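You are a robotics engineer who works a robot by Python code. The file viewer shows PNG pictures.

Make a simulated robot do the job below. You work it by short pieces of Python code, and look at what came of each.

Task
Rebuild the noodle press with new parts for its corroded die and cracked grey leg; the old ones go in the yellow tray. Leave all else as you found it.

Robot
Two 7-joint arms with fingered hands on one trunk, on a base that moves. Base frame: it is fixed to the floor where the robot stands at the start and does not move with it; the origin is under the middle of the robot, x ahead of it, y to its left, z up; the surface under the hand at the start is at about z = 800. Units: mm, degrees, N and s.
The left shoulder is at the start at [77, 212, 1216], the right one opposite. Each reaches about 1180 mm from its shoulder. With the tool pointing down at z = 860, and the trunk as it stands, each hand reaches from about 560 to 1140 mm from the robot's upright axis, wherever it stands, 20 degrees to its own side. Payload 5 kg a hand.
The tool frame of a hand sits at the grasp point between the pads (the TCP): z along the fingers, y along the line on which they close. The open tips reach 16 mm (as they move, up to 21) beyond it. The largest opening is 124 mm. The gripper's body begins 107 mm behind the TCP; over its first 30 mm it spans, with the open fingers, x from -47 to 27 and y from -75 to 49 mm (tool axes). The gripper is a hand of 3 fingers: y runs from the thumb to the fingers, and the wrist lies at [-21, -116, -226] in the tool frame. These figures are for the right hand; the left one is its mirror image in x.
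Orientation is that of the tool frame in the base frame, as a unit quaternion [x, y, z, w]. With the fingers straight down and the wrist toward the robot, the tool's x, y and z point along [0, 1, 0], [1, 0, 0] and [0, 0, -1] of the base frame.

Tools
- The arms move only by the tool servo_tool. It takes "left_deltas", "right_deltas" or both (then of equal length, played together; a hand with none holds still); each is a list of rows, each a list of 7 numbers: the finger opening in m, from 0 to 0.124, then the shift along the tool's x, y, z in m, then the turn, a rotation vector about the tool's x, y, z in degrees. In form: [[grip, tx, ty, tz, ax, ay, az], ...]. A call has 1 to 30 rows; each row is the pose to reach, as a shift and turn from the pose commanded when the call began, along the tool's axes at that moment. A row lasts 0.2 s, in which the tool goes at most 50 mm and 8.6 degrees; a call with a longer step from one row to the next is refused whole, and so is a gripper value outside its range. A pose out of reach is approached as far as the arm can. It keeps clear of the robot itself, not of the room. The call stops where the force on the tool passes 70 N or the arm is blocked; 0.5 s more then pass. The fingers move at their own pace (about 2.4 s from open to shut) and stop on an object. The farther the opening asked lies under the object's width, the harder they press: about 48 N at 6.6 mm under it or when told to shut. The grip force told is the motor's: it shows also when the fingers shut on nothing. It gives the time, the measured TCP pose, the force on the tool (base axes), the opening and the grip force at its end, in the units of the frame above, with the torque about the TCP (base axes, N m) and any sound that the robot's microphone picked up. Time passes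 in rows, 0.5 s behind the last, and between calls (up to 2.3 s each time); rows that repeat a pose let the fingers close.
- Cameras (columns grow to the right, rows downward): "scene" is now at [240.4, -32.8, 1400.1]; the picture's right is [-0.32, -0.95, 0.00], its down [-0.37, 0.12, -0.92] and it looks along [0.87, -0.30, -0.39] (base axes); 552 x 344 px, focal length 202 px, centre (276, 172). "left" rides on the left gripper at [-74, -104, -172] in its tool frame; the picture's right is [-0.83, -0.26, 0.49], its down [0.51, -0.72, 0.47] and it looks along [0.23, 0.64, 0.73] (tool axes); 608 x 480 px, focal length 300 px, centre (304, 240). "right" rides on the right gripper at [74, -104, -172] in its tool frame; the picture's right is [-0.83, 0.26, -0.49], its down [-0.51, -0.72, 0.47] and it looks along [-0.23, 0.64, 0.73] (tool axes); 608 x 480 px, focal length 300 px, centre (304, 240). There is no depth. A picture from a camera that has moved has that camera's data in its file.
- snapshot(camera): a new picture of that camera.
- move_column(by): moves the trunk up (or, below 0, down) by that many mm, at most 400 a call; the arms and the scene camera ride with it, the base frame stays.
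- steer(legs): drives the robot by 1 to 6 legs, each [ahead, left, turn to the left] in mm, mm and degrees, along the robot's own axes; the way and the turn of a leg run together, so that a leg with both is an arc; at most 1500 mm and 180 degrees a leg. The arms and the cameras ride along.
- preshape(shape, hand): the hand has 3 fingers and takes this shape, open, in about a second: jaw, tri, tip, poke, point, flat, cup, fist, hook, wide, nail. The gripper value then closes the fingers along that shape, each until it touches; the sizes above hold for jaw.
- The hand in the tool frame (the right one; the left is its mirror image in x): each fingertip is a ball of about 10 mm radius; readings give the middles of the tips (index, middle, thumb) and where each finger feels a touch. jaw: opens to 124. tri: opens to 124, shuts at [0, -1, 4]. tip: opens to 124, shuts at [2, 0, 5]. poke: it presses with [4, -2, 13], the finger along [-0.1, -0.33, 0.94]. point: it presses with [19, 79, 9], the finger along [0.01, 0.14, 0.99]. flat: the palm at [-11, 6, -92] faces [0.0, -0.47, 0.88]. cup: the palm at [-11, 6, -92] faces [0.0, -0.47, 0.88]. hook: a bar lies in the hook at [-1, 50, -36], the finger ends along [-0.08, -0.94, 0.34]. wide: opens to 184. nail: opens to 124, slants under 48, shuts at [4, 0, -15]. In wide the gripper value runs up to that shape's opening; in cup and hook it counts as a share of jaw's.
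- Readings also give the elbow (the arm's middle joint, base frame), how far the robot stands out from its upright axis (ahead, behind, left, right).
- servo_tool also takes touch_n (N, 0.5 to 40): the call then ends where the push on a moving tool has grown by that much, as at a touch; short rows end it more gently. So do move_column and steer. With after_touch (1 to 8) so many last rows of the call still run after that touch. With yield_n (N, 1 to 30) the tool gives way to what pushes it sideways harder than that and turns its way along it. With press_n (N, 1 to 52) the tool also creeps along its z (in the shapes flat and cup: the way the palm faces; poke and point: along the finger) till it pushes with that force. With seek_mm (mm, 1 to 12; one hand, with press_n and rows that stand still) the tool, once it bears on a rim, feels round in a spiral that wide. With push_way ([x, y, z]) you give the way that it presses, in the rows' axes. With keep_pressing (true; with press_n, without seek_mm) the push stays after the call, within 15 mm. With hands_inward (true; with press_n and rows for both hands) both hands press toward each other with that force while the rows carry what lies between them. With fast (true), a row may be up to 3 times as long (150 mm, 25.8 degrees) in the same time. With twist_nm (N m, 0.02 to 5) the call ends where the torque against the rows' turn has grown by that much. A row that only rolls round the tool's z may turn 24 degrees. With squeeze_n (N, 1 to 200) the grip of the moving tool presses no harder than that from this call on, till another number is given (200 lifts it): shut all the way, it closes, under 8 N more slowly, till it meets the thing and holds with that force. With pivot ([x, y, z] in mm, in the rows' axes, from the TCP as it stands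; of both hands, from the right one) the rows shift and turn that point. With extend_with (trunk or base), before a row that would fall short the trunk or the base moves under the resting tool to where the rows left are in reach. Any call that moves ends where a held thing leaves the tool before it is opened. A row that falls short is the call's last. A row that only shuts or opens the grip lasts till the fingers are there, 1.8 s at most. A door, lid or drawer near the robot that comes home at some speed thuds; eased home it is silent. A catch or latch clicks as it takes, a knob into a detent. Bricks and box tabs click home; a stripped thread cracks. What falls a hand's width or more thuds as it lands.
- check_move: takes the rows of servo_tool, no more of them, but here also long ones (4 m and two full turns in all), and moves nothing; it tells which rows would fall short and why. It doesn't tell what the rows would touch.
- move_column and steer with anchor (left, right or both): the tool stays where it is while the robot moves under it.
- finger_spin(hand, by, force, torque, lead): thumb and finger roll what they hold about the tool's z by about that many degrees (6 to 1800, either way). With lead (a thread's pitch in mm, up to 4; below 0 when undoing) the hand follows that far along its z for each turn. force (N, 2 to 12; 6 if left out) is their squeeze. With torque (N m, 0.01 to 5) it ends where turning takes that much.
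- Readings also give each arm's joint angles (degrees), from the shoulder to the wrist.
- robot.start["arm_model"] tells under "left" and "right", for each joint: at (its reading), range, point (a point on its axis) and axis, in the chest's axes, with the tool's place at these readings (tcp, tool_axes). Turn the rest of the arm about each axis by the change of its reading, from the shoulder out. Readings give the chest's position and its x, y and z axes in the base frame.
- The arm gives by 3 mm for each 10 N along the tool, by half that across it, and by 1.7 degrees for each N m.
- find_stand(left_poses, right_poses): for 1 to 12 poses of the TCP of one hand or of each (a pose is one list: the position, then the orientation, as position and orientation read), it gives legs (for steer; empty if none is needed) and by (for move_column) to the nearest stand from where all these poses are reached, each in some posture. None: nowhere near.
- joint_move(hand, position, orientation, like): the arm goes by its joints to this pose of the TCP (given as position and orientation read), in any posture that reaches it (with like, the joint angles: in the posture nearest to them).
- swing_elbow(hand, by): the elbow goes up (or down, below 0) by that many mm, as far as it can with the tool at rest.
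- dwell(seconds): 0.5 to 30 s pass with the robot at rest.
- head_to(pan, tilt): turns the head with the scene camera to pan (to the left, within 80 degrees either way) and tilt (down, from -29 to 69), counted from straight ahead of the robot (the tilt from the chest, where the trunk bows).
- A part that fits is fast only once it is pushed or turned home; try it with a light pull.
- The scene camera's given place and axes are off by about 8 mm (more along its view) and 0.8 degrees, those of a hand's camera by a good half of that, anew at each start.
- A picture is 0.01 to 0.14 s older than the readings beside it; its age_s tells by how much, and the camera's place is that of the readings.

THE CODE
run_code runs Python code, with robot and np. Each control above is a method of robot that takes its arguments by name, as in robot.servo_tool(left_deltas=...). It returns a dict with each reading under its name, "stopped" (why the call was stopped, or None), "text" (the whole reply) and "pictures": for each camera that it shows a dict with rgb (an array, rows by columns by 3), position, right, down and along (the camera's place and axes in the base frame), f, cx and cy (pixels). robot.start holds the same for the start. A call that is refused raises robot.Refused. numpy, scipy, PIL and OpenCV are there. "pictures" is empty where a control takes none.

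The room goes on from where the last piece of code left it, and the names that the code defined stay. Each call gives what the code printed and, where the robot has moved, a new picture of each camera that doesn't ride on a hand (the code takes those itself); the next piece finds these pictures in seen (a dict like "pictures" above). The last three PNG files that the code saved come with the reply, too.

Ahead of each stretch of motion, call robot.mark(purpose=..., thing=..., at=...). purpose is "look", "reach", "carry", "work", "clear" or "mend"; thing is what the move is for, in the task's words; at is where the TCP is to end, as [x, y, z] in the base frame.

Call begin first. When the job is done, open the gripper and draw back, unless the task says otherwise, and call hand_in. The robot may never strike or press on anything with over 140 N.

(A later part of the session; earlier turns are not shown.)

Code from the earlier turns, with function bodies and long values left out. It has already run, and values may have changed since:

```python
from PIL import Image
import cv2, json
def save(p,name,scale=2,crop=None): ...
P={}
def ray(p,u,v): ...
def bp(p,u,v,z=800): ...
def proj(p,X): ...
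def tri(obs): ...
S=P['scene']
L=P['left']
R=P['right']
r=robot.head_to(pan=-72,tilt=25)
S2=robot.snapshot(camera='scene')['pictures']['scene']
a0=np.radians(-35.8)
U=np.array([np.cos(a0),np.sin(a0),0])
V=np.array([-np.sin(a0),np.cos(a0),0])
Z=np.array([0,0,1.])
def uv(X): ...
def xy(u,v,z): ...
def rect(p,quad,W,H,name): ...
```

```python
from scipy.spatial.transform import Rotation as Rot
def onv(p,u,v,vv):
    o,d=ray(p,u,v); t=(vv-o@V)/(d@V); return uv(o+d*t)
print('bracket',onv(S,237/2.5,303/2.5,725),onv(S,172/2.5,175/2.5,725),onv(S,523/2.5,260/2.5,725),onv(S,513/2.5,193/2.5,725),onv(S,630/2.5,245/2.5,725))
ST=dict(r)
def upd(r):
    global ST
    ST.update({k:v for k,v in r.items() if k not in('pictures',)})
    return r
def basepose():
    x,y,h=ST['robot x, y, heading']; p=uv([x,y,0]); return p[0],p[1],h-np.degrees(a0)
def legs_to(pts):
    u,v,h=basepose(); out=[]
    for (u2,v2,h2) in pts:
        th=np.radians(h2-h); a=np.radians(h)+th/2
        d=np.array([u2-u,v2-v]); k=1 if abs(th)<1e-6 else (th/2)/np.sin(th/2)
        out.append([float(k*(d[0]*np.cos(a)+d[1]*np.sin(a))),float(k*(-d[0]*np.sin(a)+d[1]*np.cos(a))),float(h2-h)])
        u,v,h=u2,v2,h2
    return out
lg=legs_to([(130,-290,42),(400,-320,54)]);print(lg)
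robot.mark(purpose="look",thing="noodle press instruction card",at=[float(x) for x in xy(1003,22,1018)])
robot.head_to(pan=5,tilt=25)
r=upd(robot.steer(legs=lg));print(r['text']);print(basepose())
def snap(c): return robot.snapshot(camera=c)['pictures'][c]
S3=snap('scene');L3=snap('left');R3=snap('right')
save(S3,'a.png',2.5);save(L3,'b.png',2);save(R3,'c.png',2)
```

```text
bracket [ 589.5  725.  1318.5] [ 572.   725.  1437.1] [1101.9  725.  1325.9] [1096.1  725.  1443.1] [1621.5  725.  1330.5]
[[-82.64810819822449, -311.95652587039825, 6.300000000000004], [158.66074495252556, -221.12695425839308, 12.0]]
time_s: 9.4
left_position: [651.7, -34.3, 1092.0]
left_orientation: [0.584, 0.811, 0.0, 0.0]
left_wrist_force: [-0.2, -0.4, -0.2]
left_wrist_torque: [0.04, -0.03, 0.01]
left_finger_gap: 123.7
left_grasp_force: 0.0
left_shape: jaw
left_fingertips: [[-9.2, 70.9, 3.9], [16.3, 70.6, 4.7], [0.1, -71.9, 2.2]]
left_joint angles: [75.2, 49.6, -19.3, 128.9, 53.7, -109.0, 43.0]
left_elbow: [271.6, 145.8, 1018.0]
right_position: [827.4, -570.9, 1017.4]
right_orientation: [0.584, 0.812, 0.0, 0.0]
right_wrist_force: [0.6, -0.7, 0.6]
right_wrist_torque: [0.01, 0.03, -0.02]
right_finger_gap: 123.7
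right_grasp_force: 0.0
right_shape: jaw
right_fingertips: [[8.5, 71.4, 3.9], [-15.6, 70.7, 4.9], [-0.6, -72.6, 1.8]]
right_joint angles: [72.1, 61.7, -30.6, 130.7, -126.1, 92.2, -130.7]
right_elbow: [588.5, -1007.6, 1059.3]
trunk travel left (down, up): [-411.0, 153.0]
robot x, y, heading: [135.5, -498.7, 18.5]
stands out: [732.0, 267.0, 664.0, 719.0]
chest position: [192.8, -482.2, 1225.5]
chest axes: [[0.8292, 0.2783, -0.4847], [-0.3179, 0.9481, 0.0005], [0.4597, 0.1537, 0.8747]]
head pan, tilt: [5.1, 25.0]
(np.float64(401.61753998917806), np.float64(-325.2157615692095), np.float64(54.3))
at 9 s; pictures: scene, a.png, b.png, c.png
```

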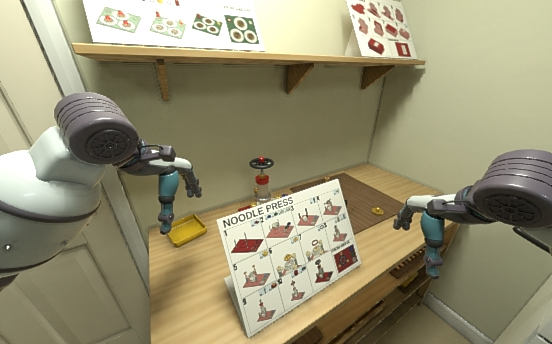

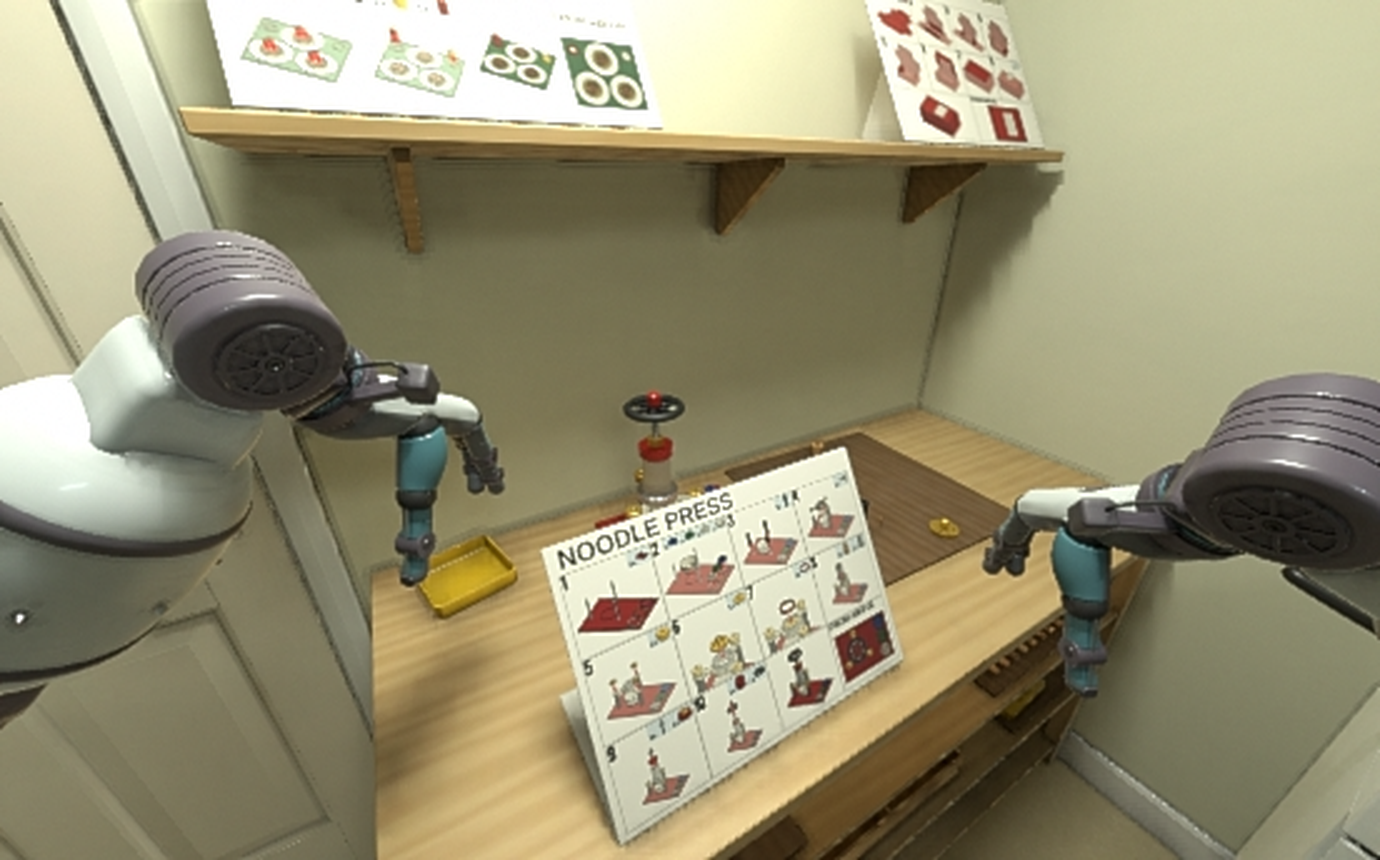

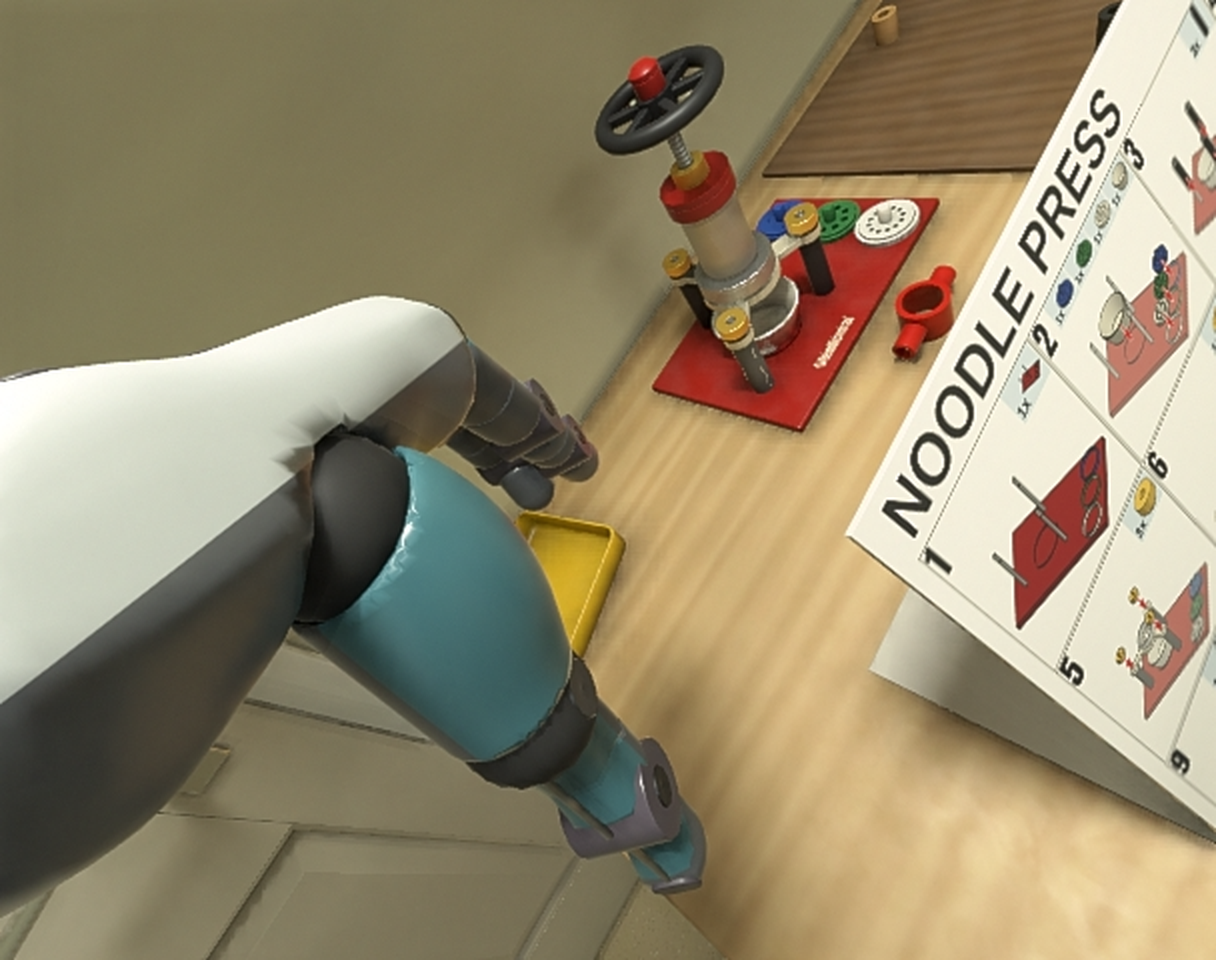

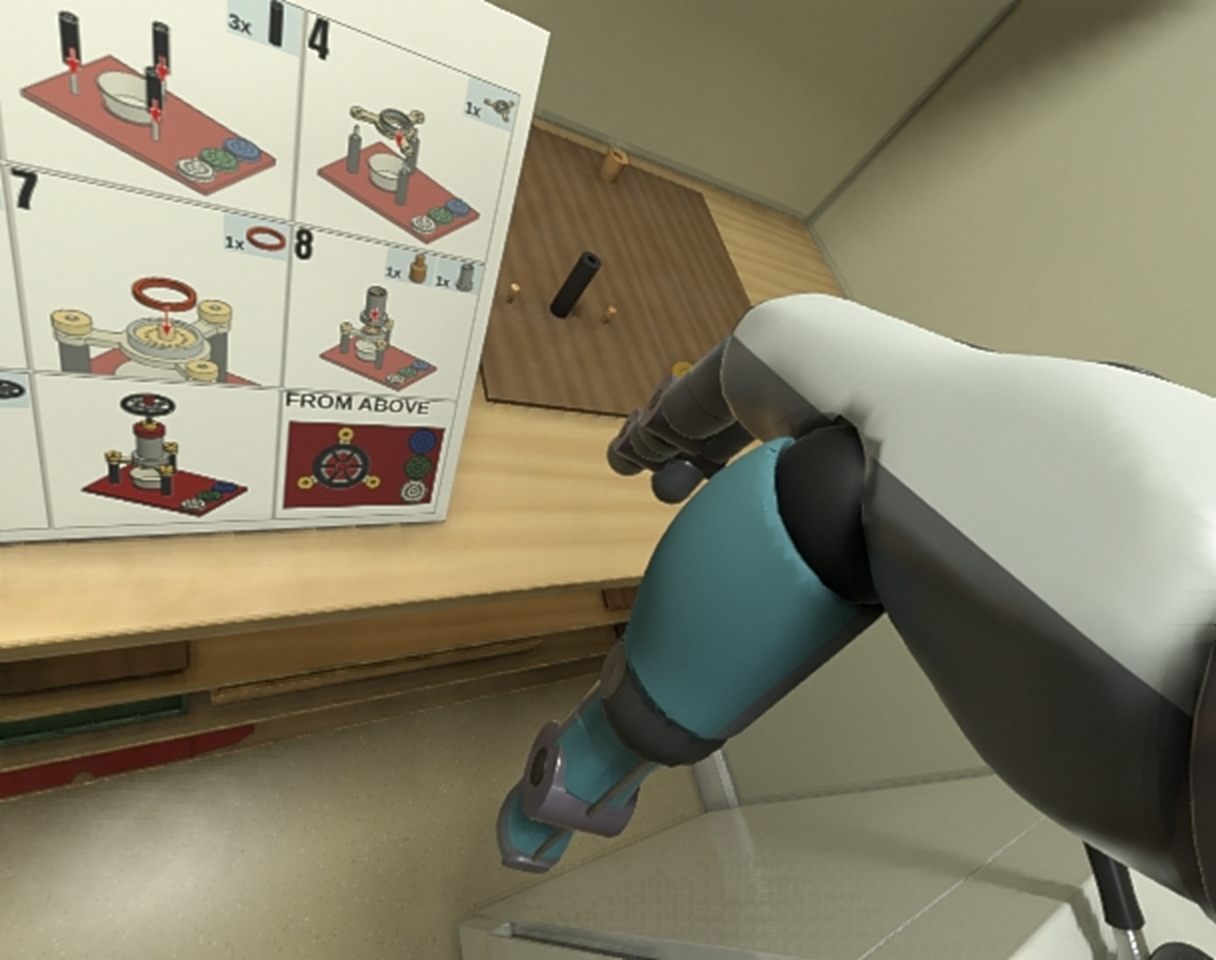

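```python
save(R3,'a.png',6,(0,80,260,270))
save(L3,'b.png',6,(280,10,490,225))
save(R3,'c.png',7,(160,0,360,220))
```

```text
at 9 s; pictures: a.png, b.png, c.png
```

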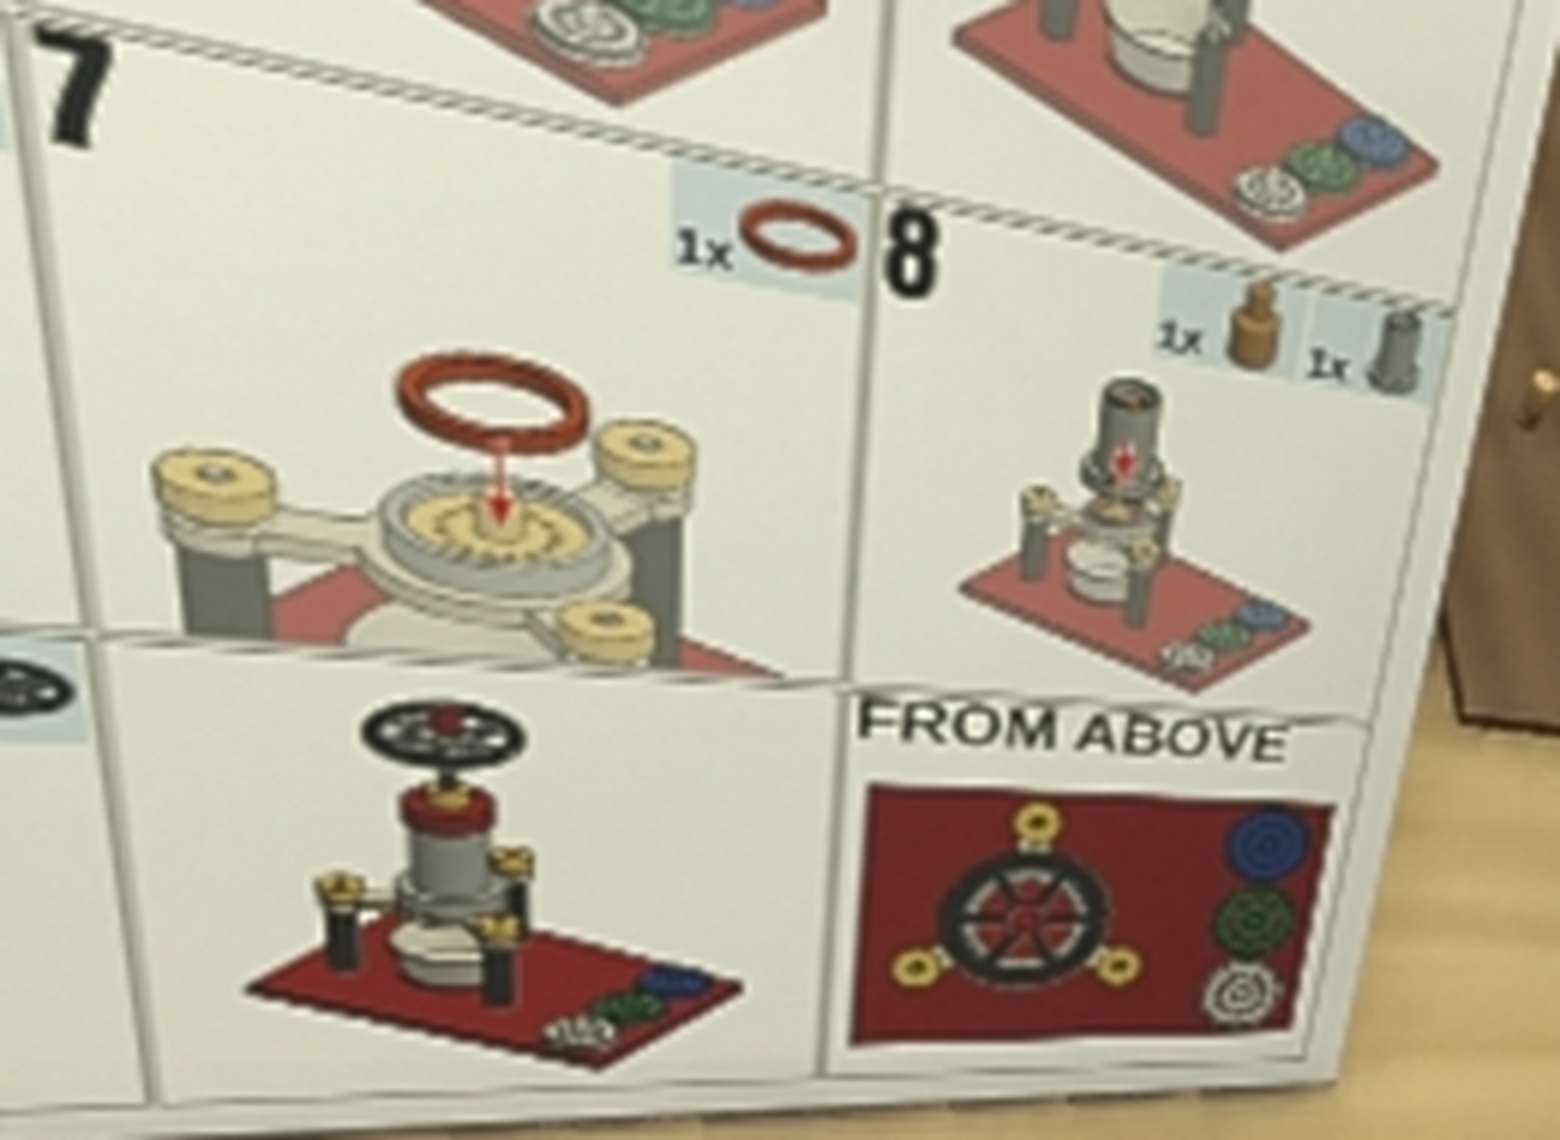

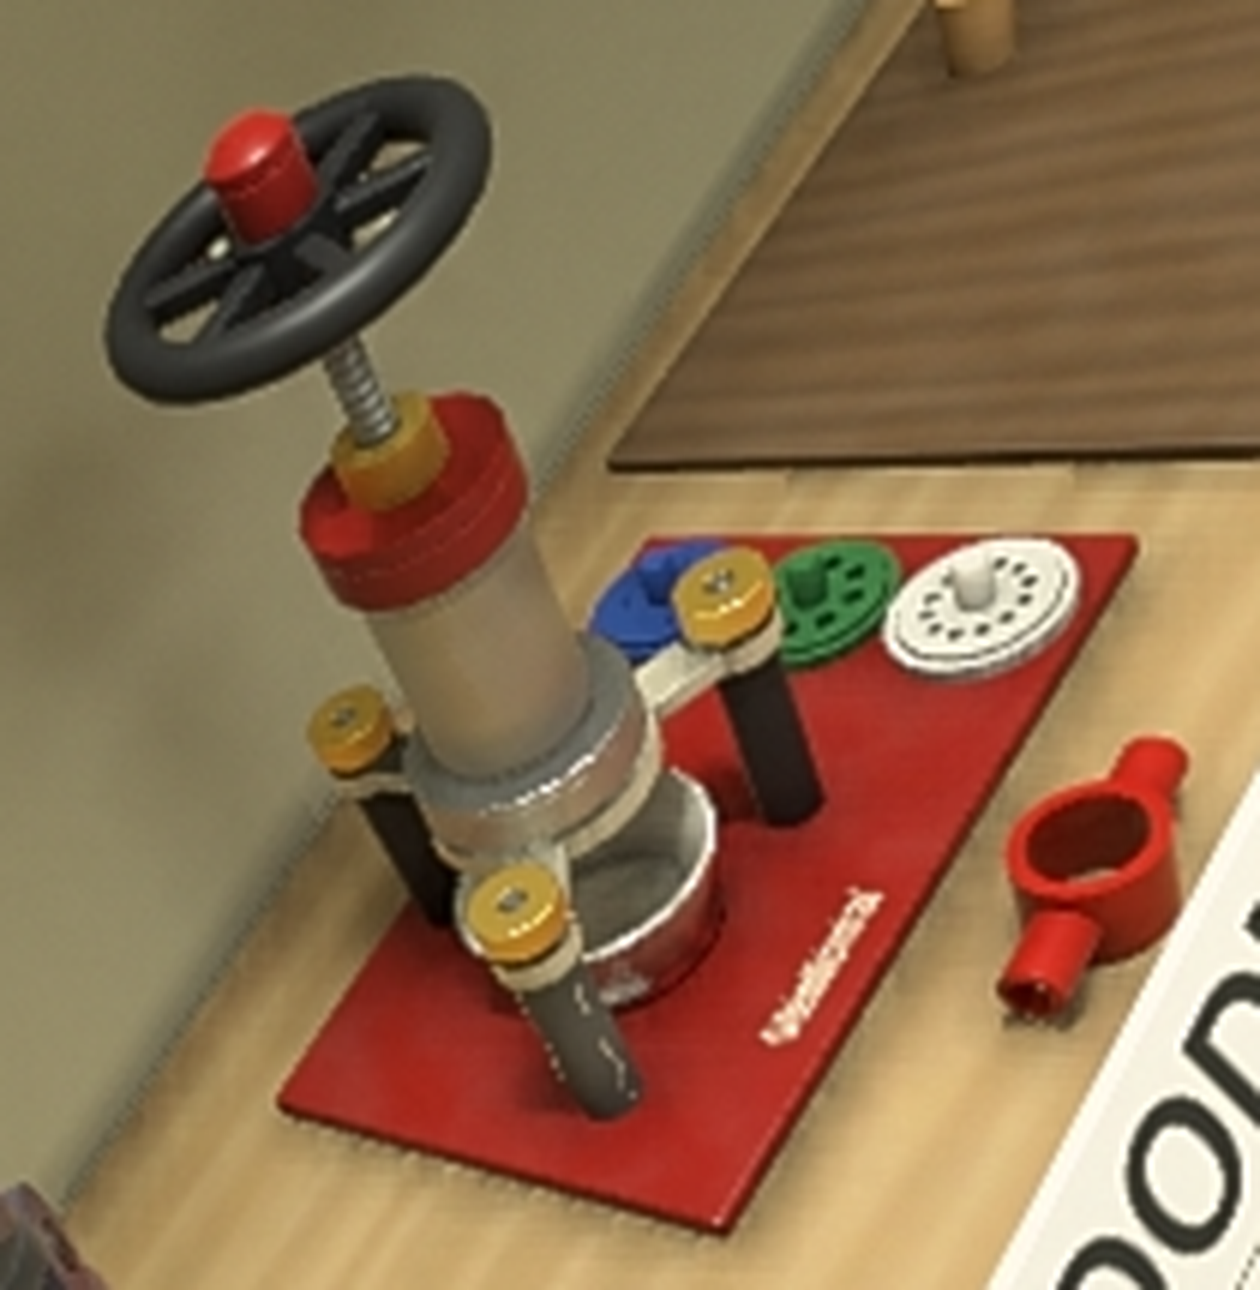

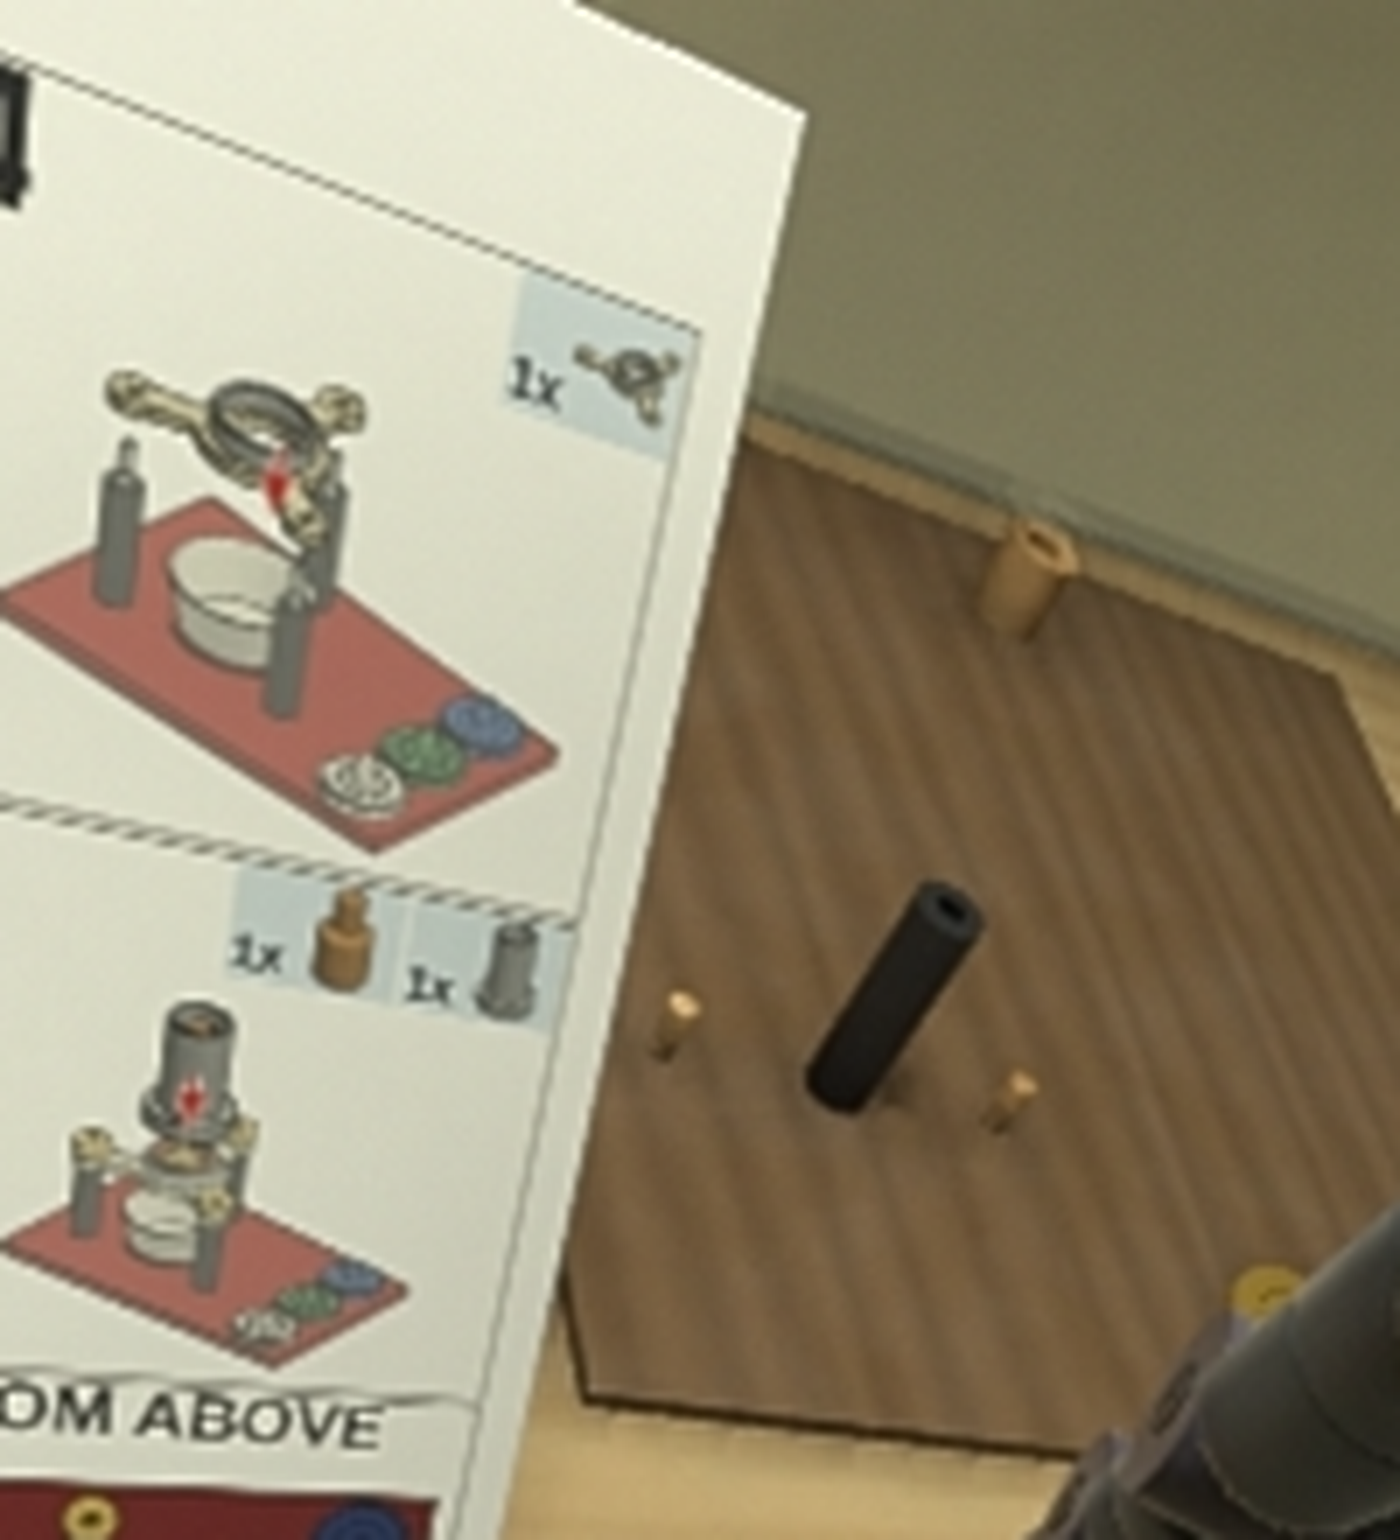

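```python
def avg(c,n=6):
    ps=[snap(c) for i in range(n)]
    p=dict(ps[0]);p['rgb']=np.clip(np.mean([q['rgb'].astype(float) for q in ps],0)+.5,0,255).astype(np.uint8);return p
S3=avg('scene');L3=avg('left');R3=avg('right')
save(R,'a.png',9,(150,230,340,380))
save(S3,'b.png',9,(210,170,370,340))
for nm,o in dict(TL=[(S3,542/2.5,548/2.5),(L3,846/2,535/2),(R,220/2,131/2),(S,636/2.5,549/2.5)],TR=[(S3,845/2.5,447/2.5),(R3,550/2,32/2),(R,854/2,187/2)],BL=[(S3,622/2.5,843/2.5),(R,318/2,757/2)],BR=[(S3,902/2.5,660/2.5),(R3,445/2,520/2)],
   knob=[(S3,654/2.5,394/2.5),(L3,643/2,66/2),(S,547/2.5,416/2.5)],nutFL=[(L3,731/2,321/2),(L,943/2,148/2),(R,382/2,124/2)],nutB=[(L3,676/2,260/2),(L,821/2,137/2),(R,398/2,46/2)],nutFR=[(L3,800/2,213/2),(L,955/2,56/2),(R,514/2,141/2)],
   tube=[(L3,885/2,10/2),(R3,618/2,154/2),(R,680/2,152/2)],b2=[(L3,802/2,428/2),(L,1025/2,253/2)],b1=[(L3,653/2,387/2),(L,809/2,286/2)],b3=[(L3,939/2,199/2),(L,1035/2,54/2)]).items():
    X,e=tri(o);print(nm,uv(X),e)
print('leg',uv(bp(R3,560/2,311/2,806)),'pegs',uv(bp(R3,510/2,301/2,806)),uv(bp(R3,606/2,322/2,806)),'die',uv(bp(S3,945/2.5,528/2.5,810)))
print('mat',uv(bp(R3,487/2,400/2,806)),uv(bp(L3,763/2,175/2,806)),uv(bp(R3,701/2,192/2,806)))
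print('shelf',tri([(S3,182/2.5,108/2.5),(S,120/2.5,100/2.5)]),uv(tri([(S3,182/2.5,108/2.5),(S,120/2.5,100/2.5)])[0]))
print('br1',uv(tri([(S3,415/2.5,252/2.5),(S,237/2.5,303/2.5)])[0]),uv(tri([(S3,400/2.5,150/2.5),(S,327/2.5,172/2.5)])[0]))
print('br2',uv(tri([(S3,721/2.5,235/2.5),(S,523/2.5,260/2.5)])[0]),uv(tri([(S3,784/2.5,162/2.5),(S,596/2.5,193/2.5)])[0]))
```

```text
TL [ 613.   294.1 1078.2] [[-1.6, 2.7], [2.3, -6.4], [4.8, -19.1], [0.5, 2.1]]
TR [1041.3  309.8 1062.4] [[-1.4, 4.0], [7.1, -4.0], [3.3, -4.9]]
BL [617.5 152.6 818. ] [[-2.3, 1.8], [6.1, -3.8]]
BR [1012.3  135.2  849.5] [[1.4, 1.7], [-0.5, -4.5]]
knob [ 873.6  559.4 1099.7] [[-0.3, 1.8], [-3.6, -11.0], [-0.0, 1.4]]
nutFL [807.7 529.1 903.1] [[-1.6, 0.7], [0.4, -0.2], [1.6, 1.0]]
nutB [872.1 633.4 900.8] [[-1.6, 0.2], [0.5, 0.1], [1.3, 1.1]]
nutFR [930.  526.5 902.3] [[-1.5, 1.2], [0.2, -0.8], [1.2, 1.0]]
tube [1327.2  634.4  834. ] [[-1.0, 1.9], [0.4, -0.9], [1.0, 0.6]]
b2 [779.6 473.7 802. ] [[-0.1, -0.2], [0.2, 0.2]]
b1 [782.4 656.4 803. ] [[-0.1, -0.2], [0.1, 0.2]]
b3 [1059.5  467.1  799.8] [[0.0, 0.1], [-0.1, -0.1]]
leg [1183.   370.4  806. ] pegs [1129.   372.2  806. ] [1237.  366.  806.] die [1376.3  322.5  810. ]
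mat [1081.9  255.3  806. ] [1097.6  686.8  806. ] [1502.9  660.9  806. ]
shelf (array([ 643.5,  156.5, 1459.6]), [[0.1, 0.2], [-0.1, -0.4]]) [ 430.4  503.3 1459.6]
br1 [ 588.4  723.2 1320.9] [ 585.6  553.4 1437.7]
br2 [1113.2  732.8 1325.8] [1116.1  567.  1442. ]
at 9 s; pictures: a.png, b.png
```

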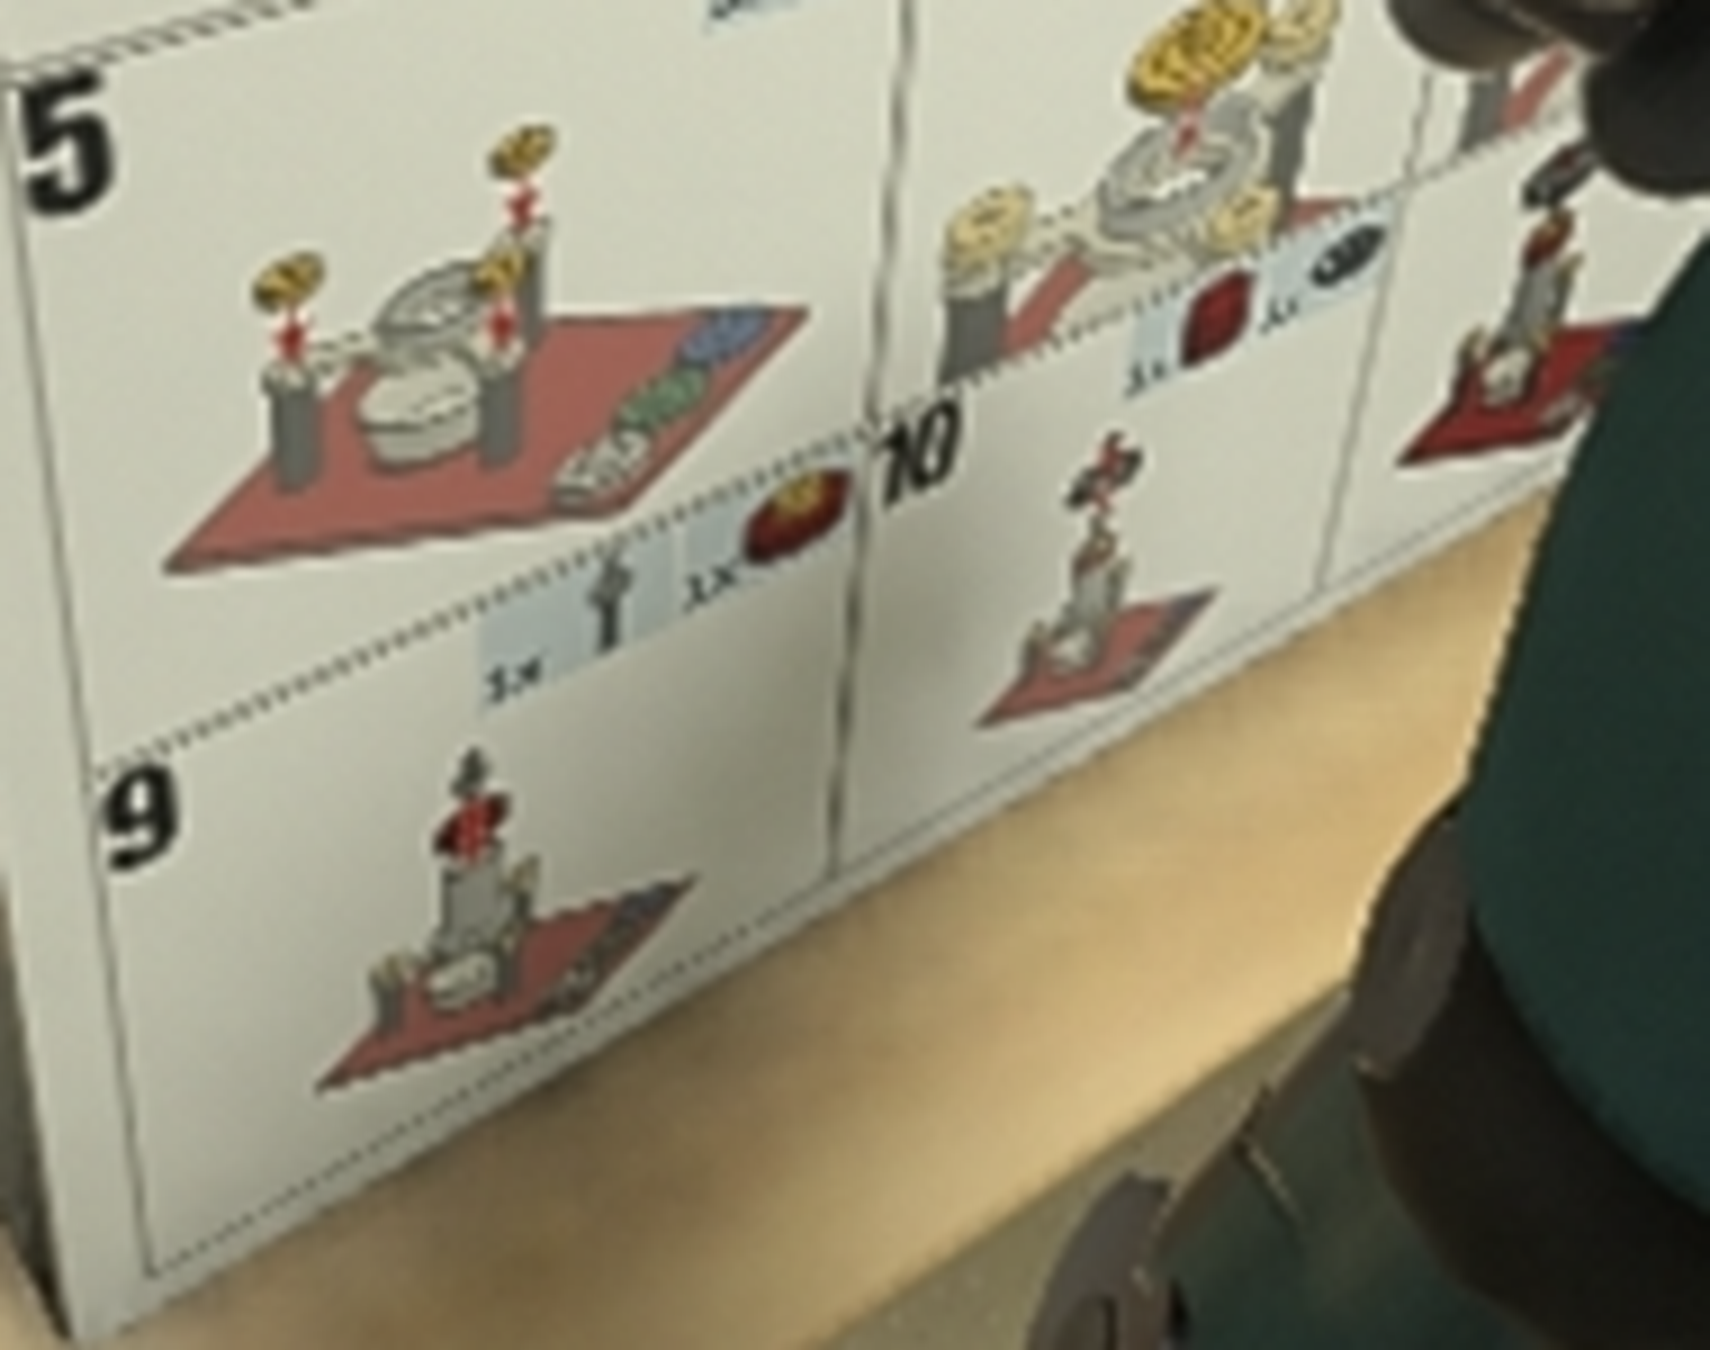

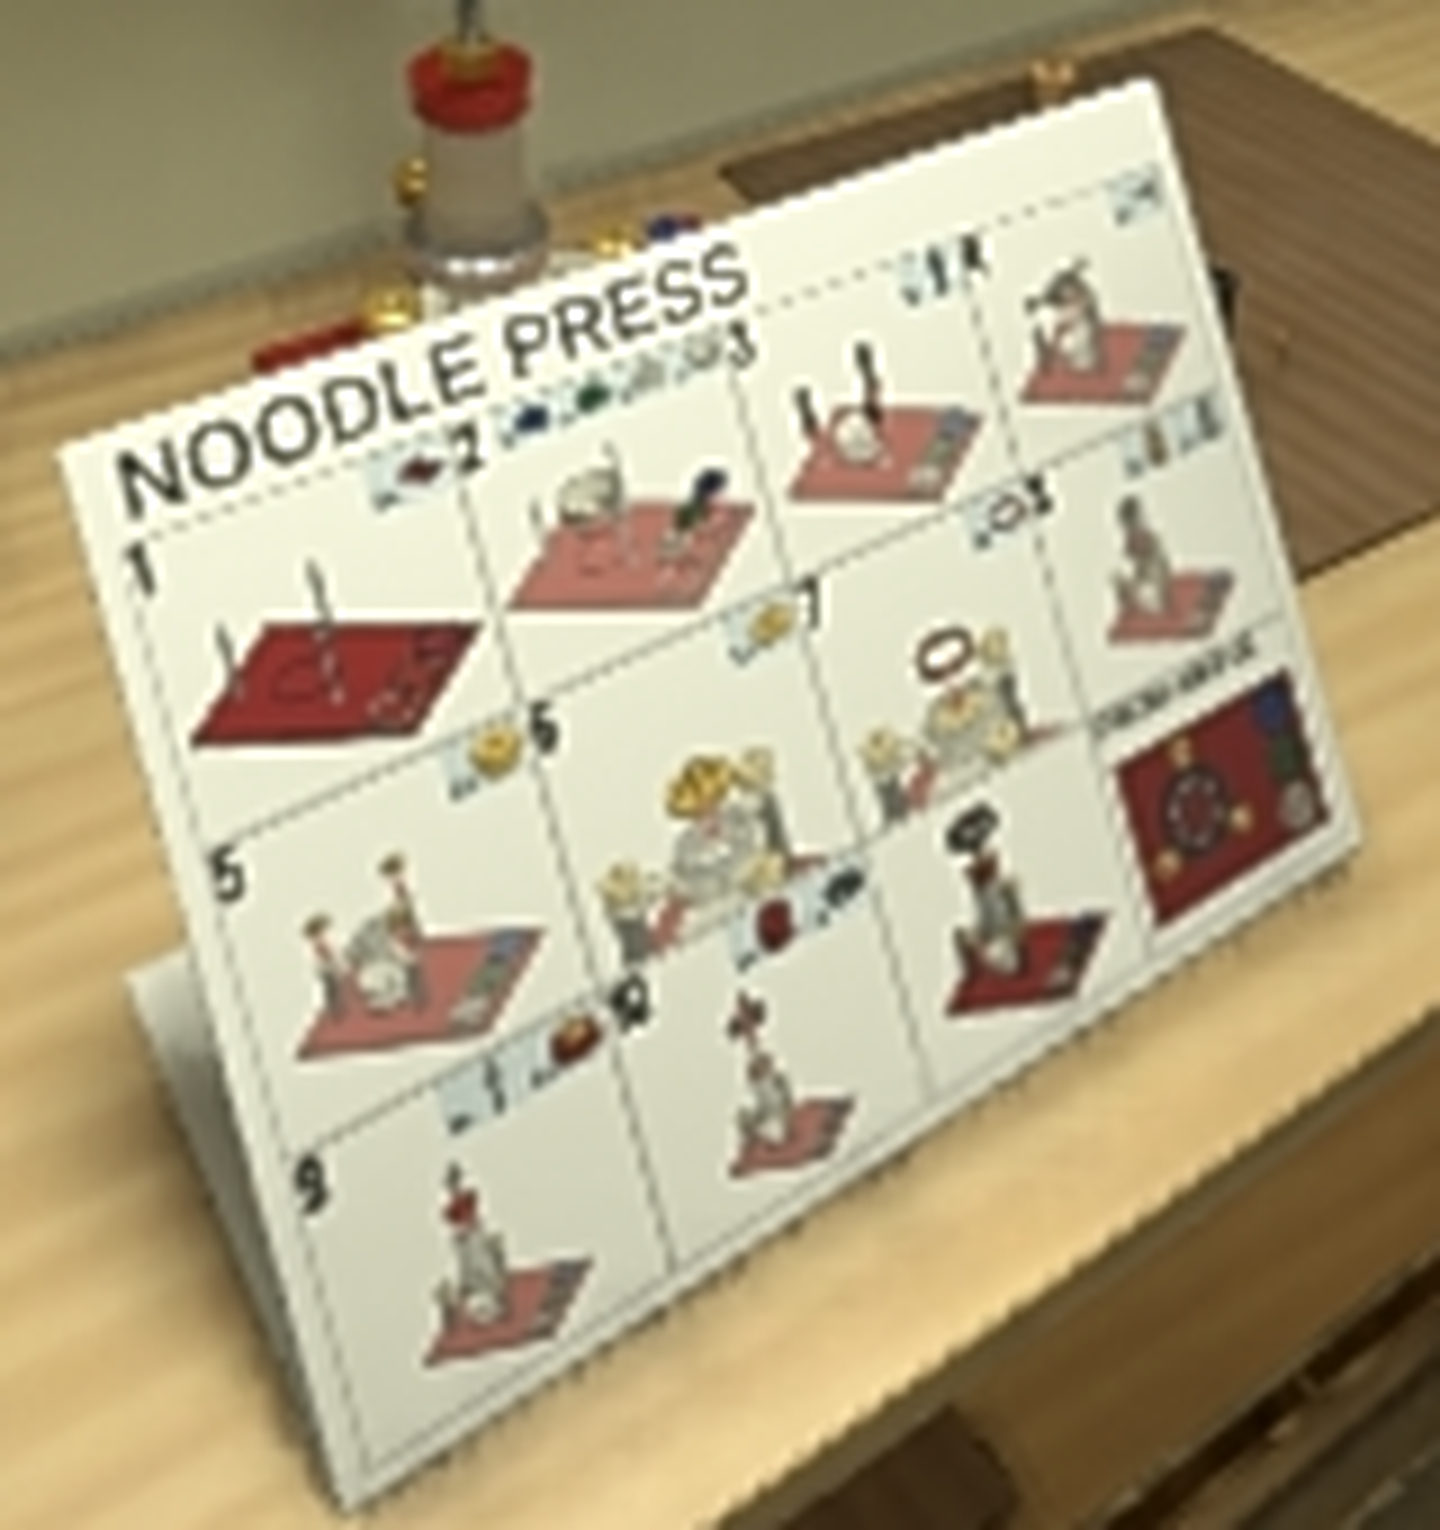

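```python
robot.mark(purpose="reach",thing="noodle press",at=[float(x) for x in xy(1167,352,1168)])
r=upd(robot.move_column(by=150));print(r['text'])
print(uv(r['left_position']),uv(r['right_position']),uv(r['left_elbow']),uv(r['right_elbow']))
S4=avg('scene');L4=avg('left');R4=avg('right')
save(L4,'b.png',2);save(R4,'c.png',2)
```

```text
time_s: 11.8
left_position: [652.6, -31.4, 1238.3]
left_orientation: [0.584, 0.811, -0.001, 0.0]
left_wrist_force: [0.0, 0.1, 0.8]
left_wrist_torque: [0.0, 0.03, -0.02]
left_finger_gap: 123.8
left_grasp_force: 0.0
left_shape: jaw
left_fingertips: [[-9.2, 70.9, 3.9], [16.3, 71.8, 5.3], [0.1, -71.9, 2.2]]
left_joint angles: [57.9, 47.2, -25.3, 119.1, 50.0, -103.6, 38.9]
left_elbow: [232.6, 114.6, 1187.4]
right_position: [827.7, -569.6, 1165.0]
right_orientation: [0.583, 0.812, 0.0, 0.001]
right_wrist_force: [1.1, 1.0, 0.8]
right_wrist_torque: [-0.02, 0.01, -0.01]
right_finger_gap: 123.7
right_grasp_force: 0.0
right_shape: jaw
right_fingertips: [[8.5, 71.4, 3.9], [-15.6, 71.9, 5.2], [-0.6, -72.6, 1.8]]
right_joint angles: [64.5, 61.6, -47.9, 120.8, -125.9, 84.1, -130.9]
right_elbow: [551.2, -1015.9, 1258.1]
trunk travel left (down, up): [-561.0, 3.0]
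robot x, y, heading: [135.6, -498.8, 18.5]
stands out: [733.0, 260.0, 649.0, 713.0]
chest position: [125.0, -503.2, 1379.5]
chest axes: [[0.9396, 0.3153, -0.133], [-0.3181, 0.9481, 0.0], [0.1261, 0.0423, 0.9911]]
head pan, tilt: [5.1, 25.0]
[ 547.7  356.3 1238.3] [1004.5   22.2 1165. ] [ 121.6  229.  1187.4] [1041.3 -501.5 1258.1]
at 12 s; pictures: scene, b.png, c.png
```

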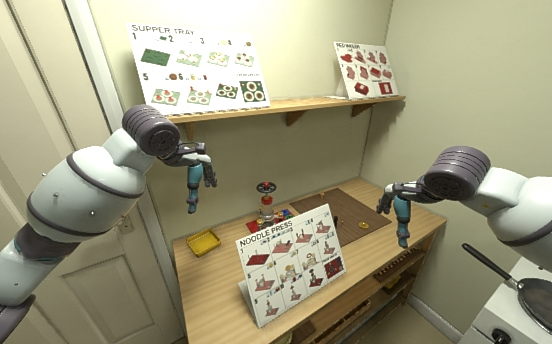

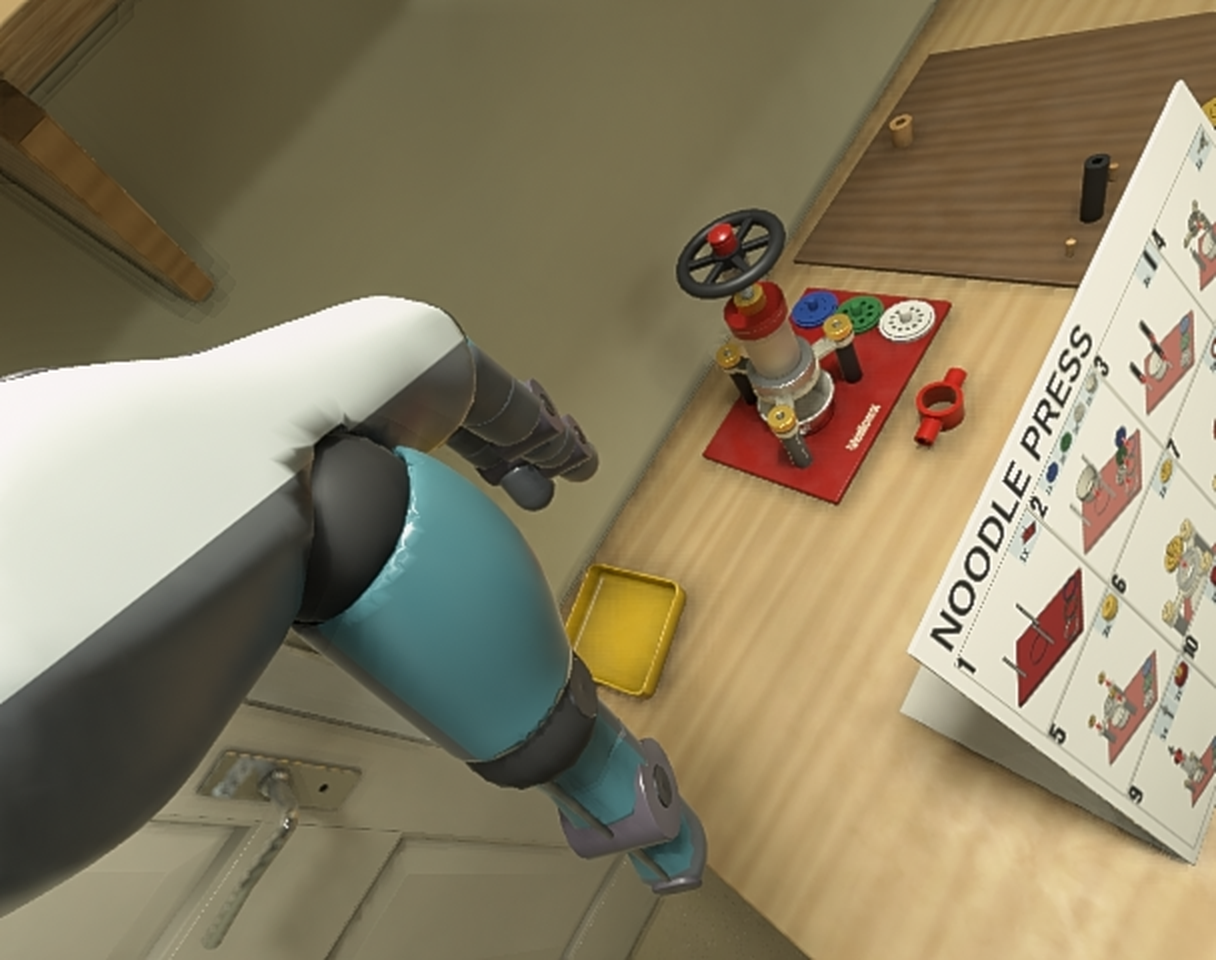

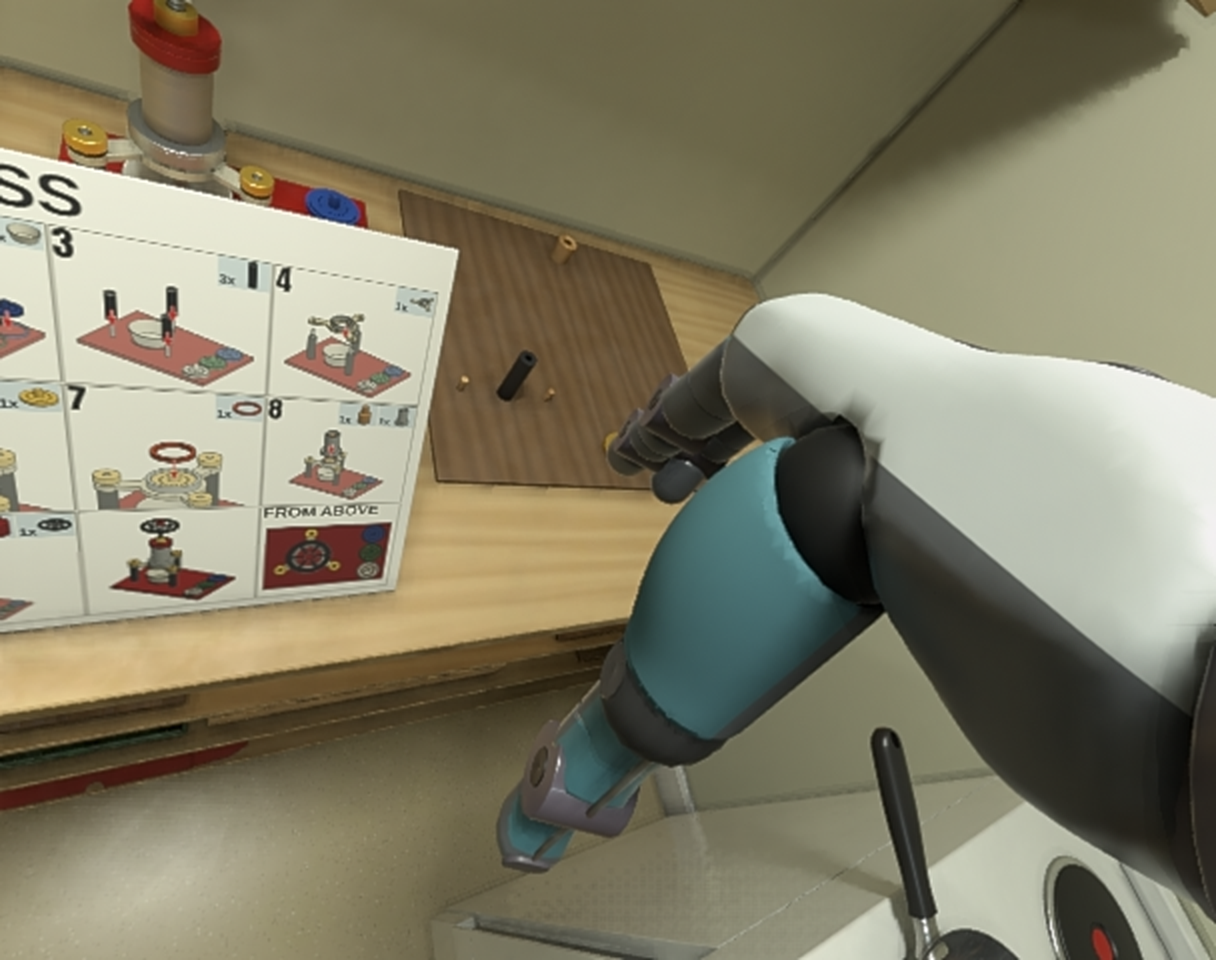

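```python
X,e=tri([(R4,885/2,735/2),(S4,465,246)]);print('pan tip',uv(X),e)
print('stove corner',uv(bp(R4,432/2,915/2,0)))
lg=legs_to([(880,-265,90)]);print(lg)
robot.mark(purpose="reach",thing="noodle press",at=[float(x) for x in xy(1167,367,1165)])
r=upd(robot.steer(legs=lg));print(r['text']);print(basepose())
r=upd(robot.head_to(pan=-8,tilt=40))
S5=avg('scene');L5=avg('left');R5=avg('right')
save(S5,'a.png',2.5);save(L5,'b.png',2);save(R5,'c.png',2)
```

```text
pan tip [1349.9  -79.8 1004.4] [[8.2, 0.6], [-3.1, 1.9]]
stove corner [1231.1 -213.4    0. ]
[[207.2691610104456, -443.90264349374314, 35.7]]
time_s: 16.8
left_position: [701.5, -56.1, 1242.2]
left_orientation: [0.307, 0.952, 0.0, 0.001]
left_wrist_force: [0.1, 0.3, 0.0]
left_wrist_torque: [0.01, -0.01, 0.03]
left_finger_gap: 123.8
left_grasp_force: 0.1
left_shape: jaw
left_fingertips: [[-9.2, 70.9, 3.9], [16.2, 70.3, 5.4], [0.1, -71.9, 2.2]]
left_joint angles: [57.9, 47.2, -25.3, 119.2, 50.0, -103.7, 39.0]
left_elbow: [276.1, -178.8, 1189.2]
right_position: [1158.3, -388.5, 1168.8]
right_orientation: [0.306, 0.952, 0.002, 0.002]
right_wrist_force: [1.4, 0.8, -0.3]
right_wrist_torque: [0.02, 0.0, 0.0]
right_finger_gap: 123.7
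right_grasp_force: 0.0
right_shape: jaw
right_fingertips: [[8.5, 71.4, 3.9], [-16.6, 70.6, 4.5], [-0.6, -72.6, 1.8]]
right_joint angles: [64.6, 61.6, -47.9, 120.7, -125.9, 84.1, -131.0]
right_elbow: [1194.4, -910.0, 1260.6]
trunk travel left (down, up): [-560.0, 3.0]
robot x, y, heading: [556.8, -730.4, 54.3]
stands out: [731.0, 260.0, 649.0, 713.0]
chest position: [549.4, -745.6, 1378.0]
chest axes: [[0.5784, 0.8052, -0.1308], [-0.8122, 0.5834, 0.0], [0.0763, 0.1063, 0.9914]]
head pan, tilt: [5.1, 24.9]
(np.float64(878.8534202239191), np.float64(-266.6965799569227), np.float64(90.1))
at 18 s; pictures: scene, a.png, b.png, c.png
```

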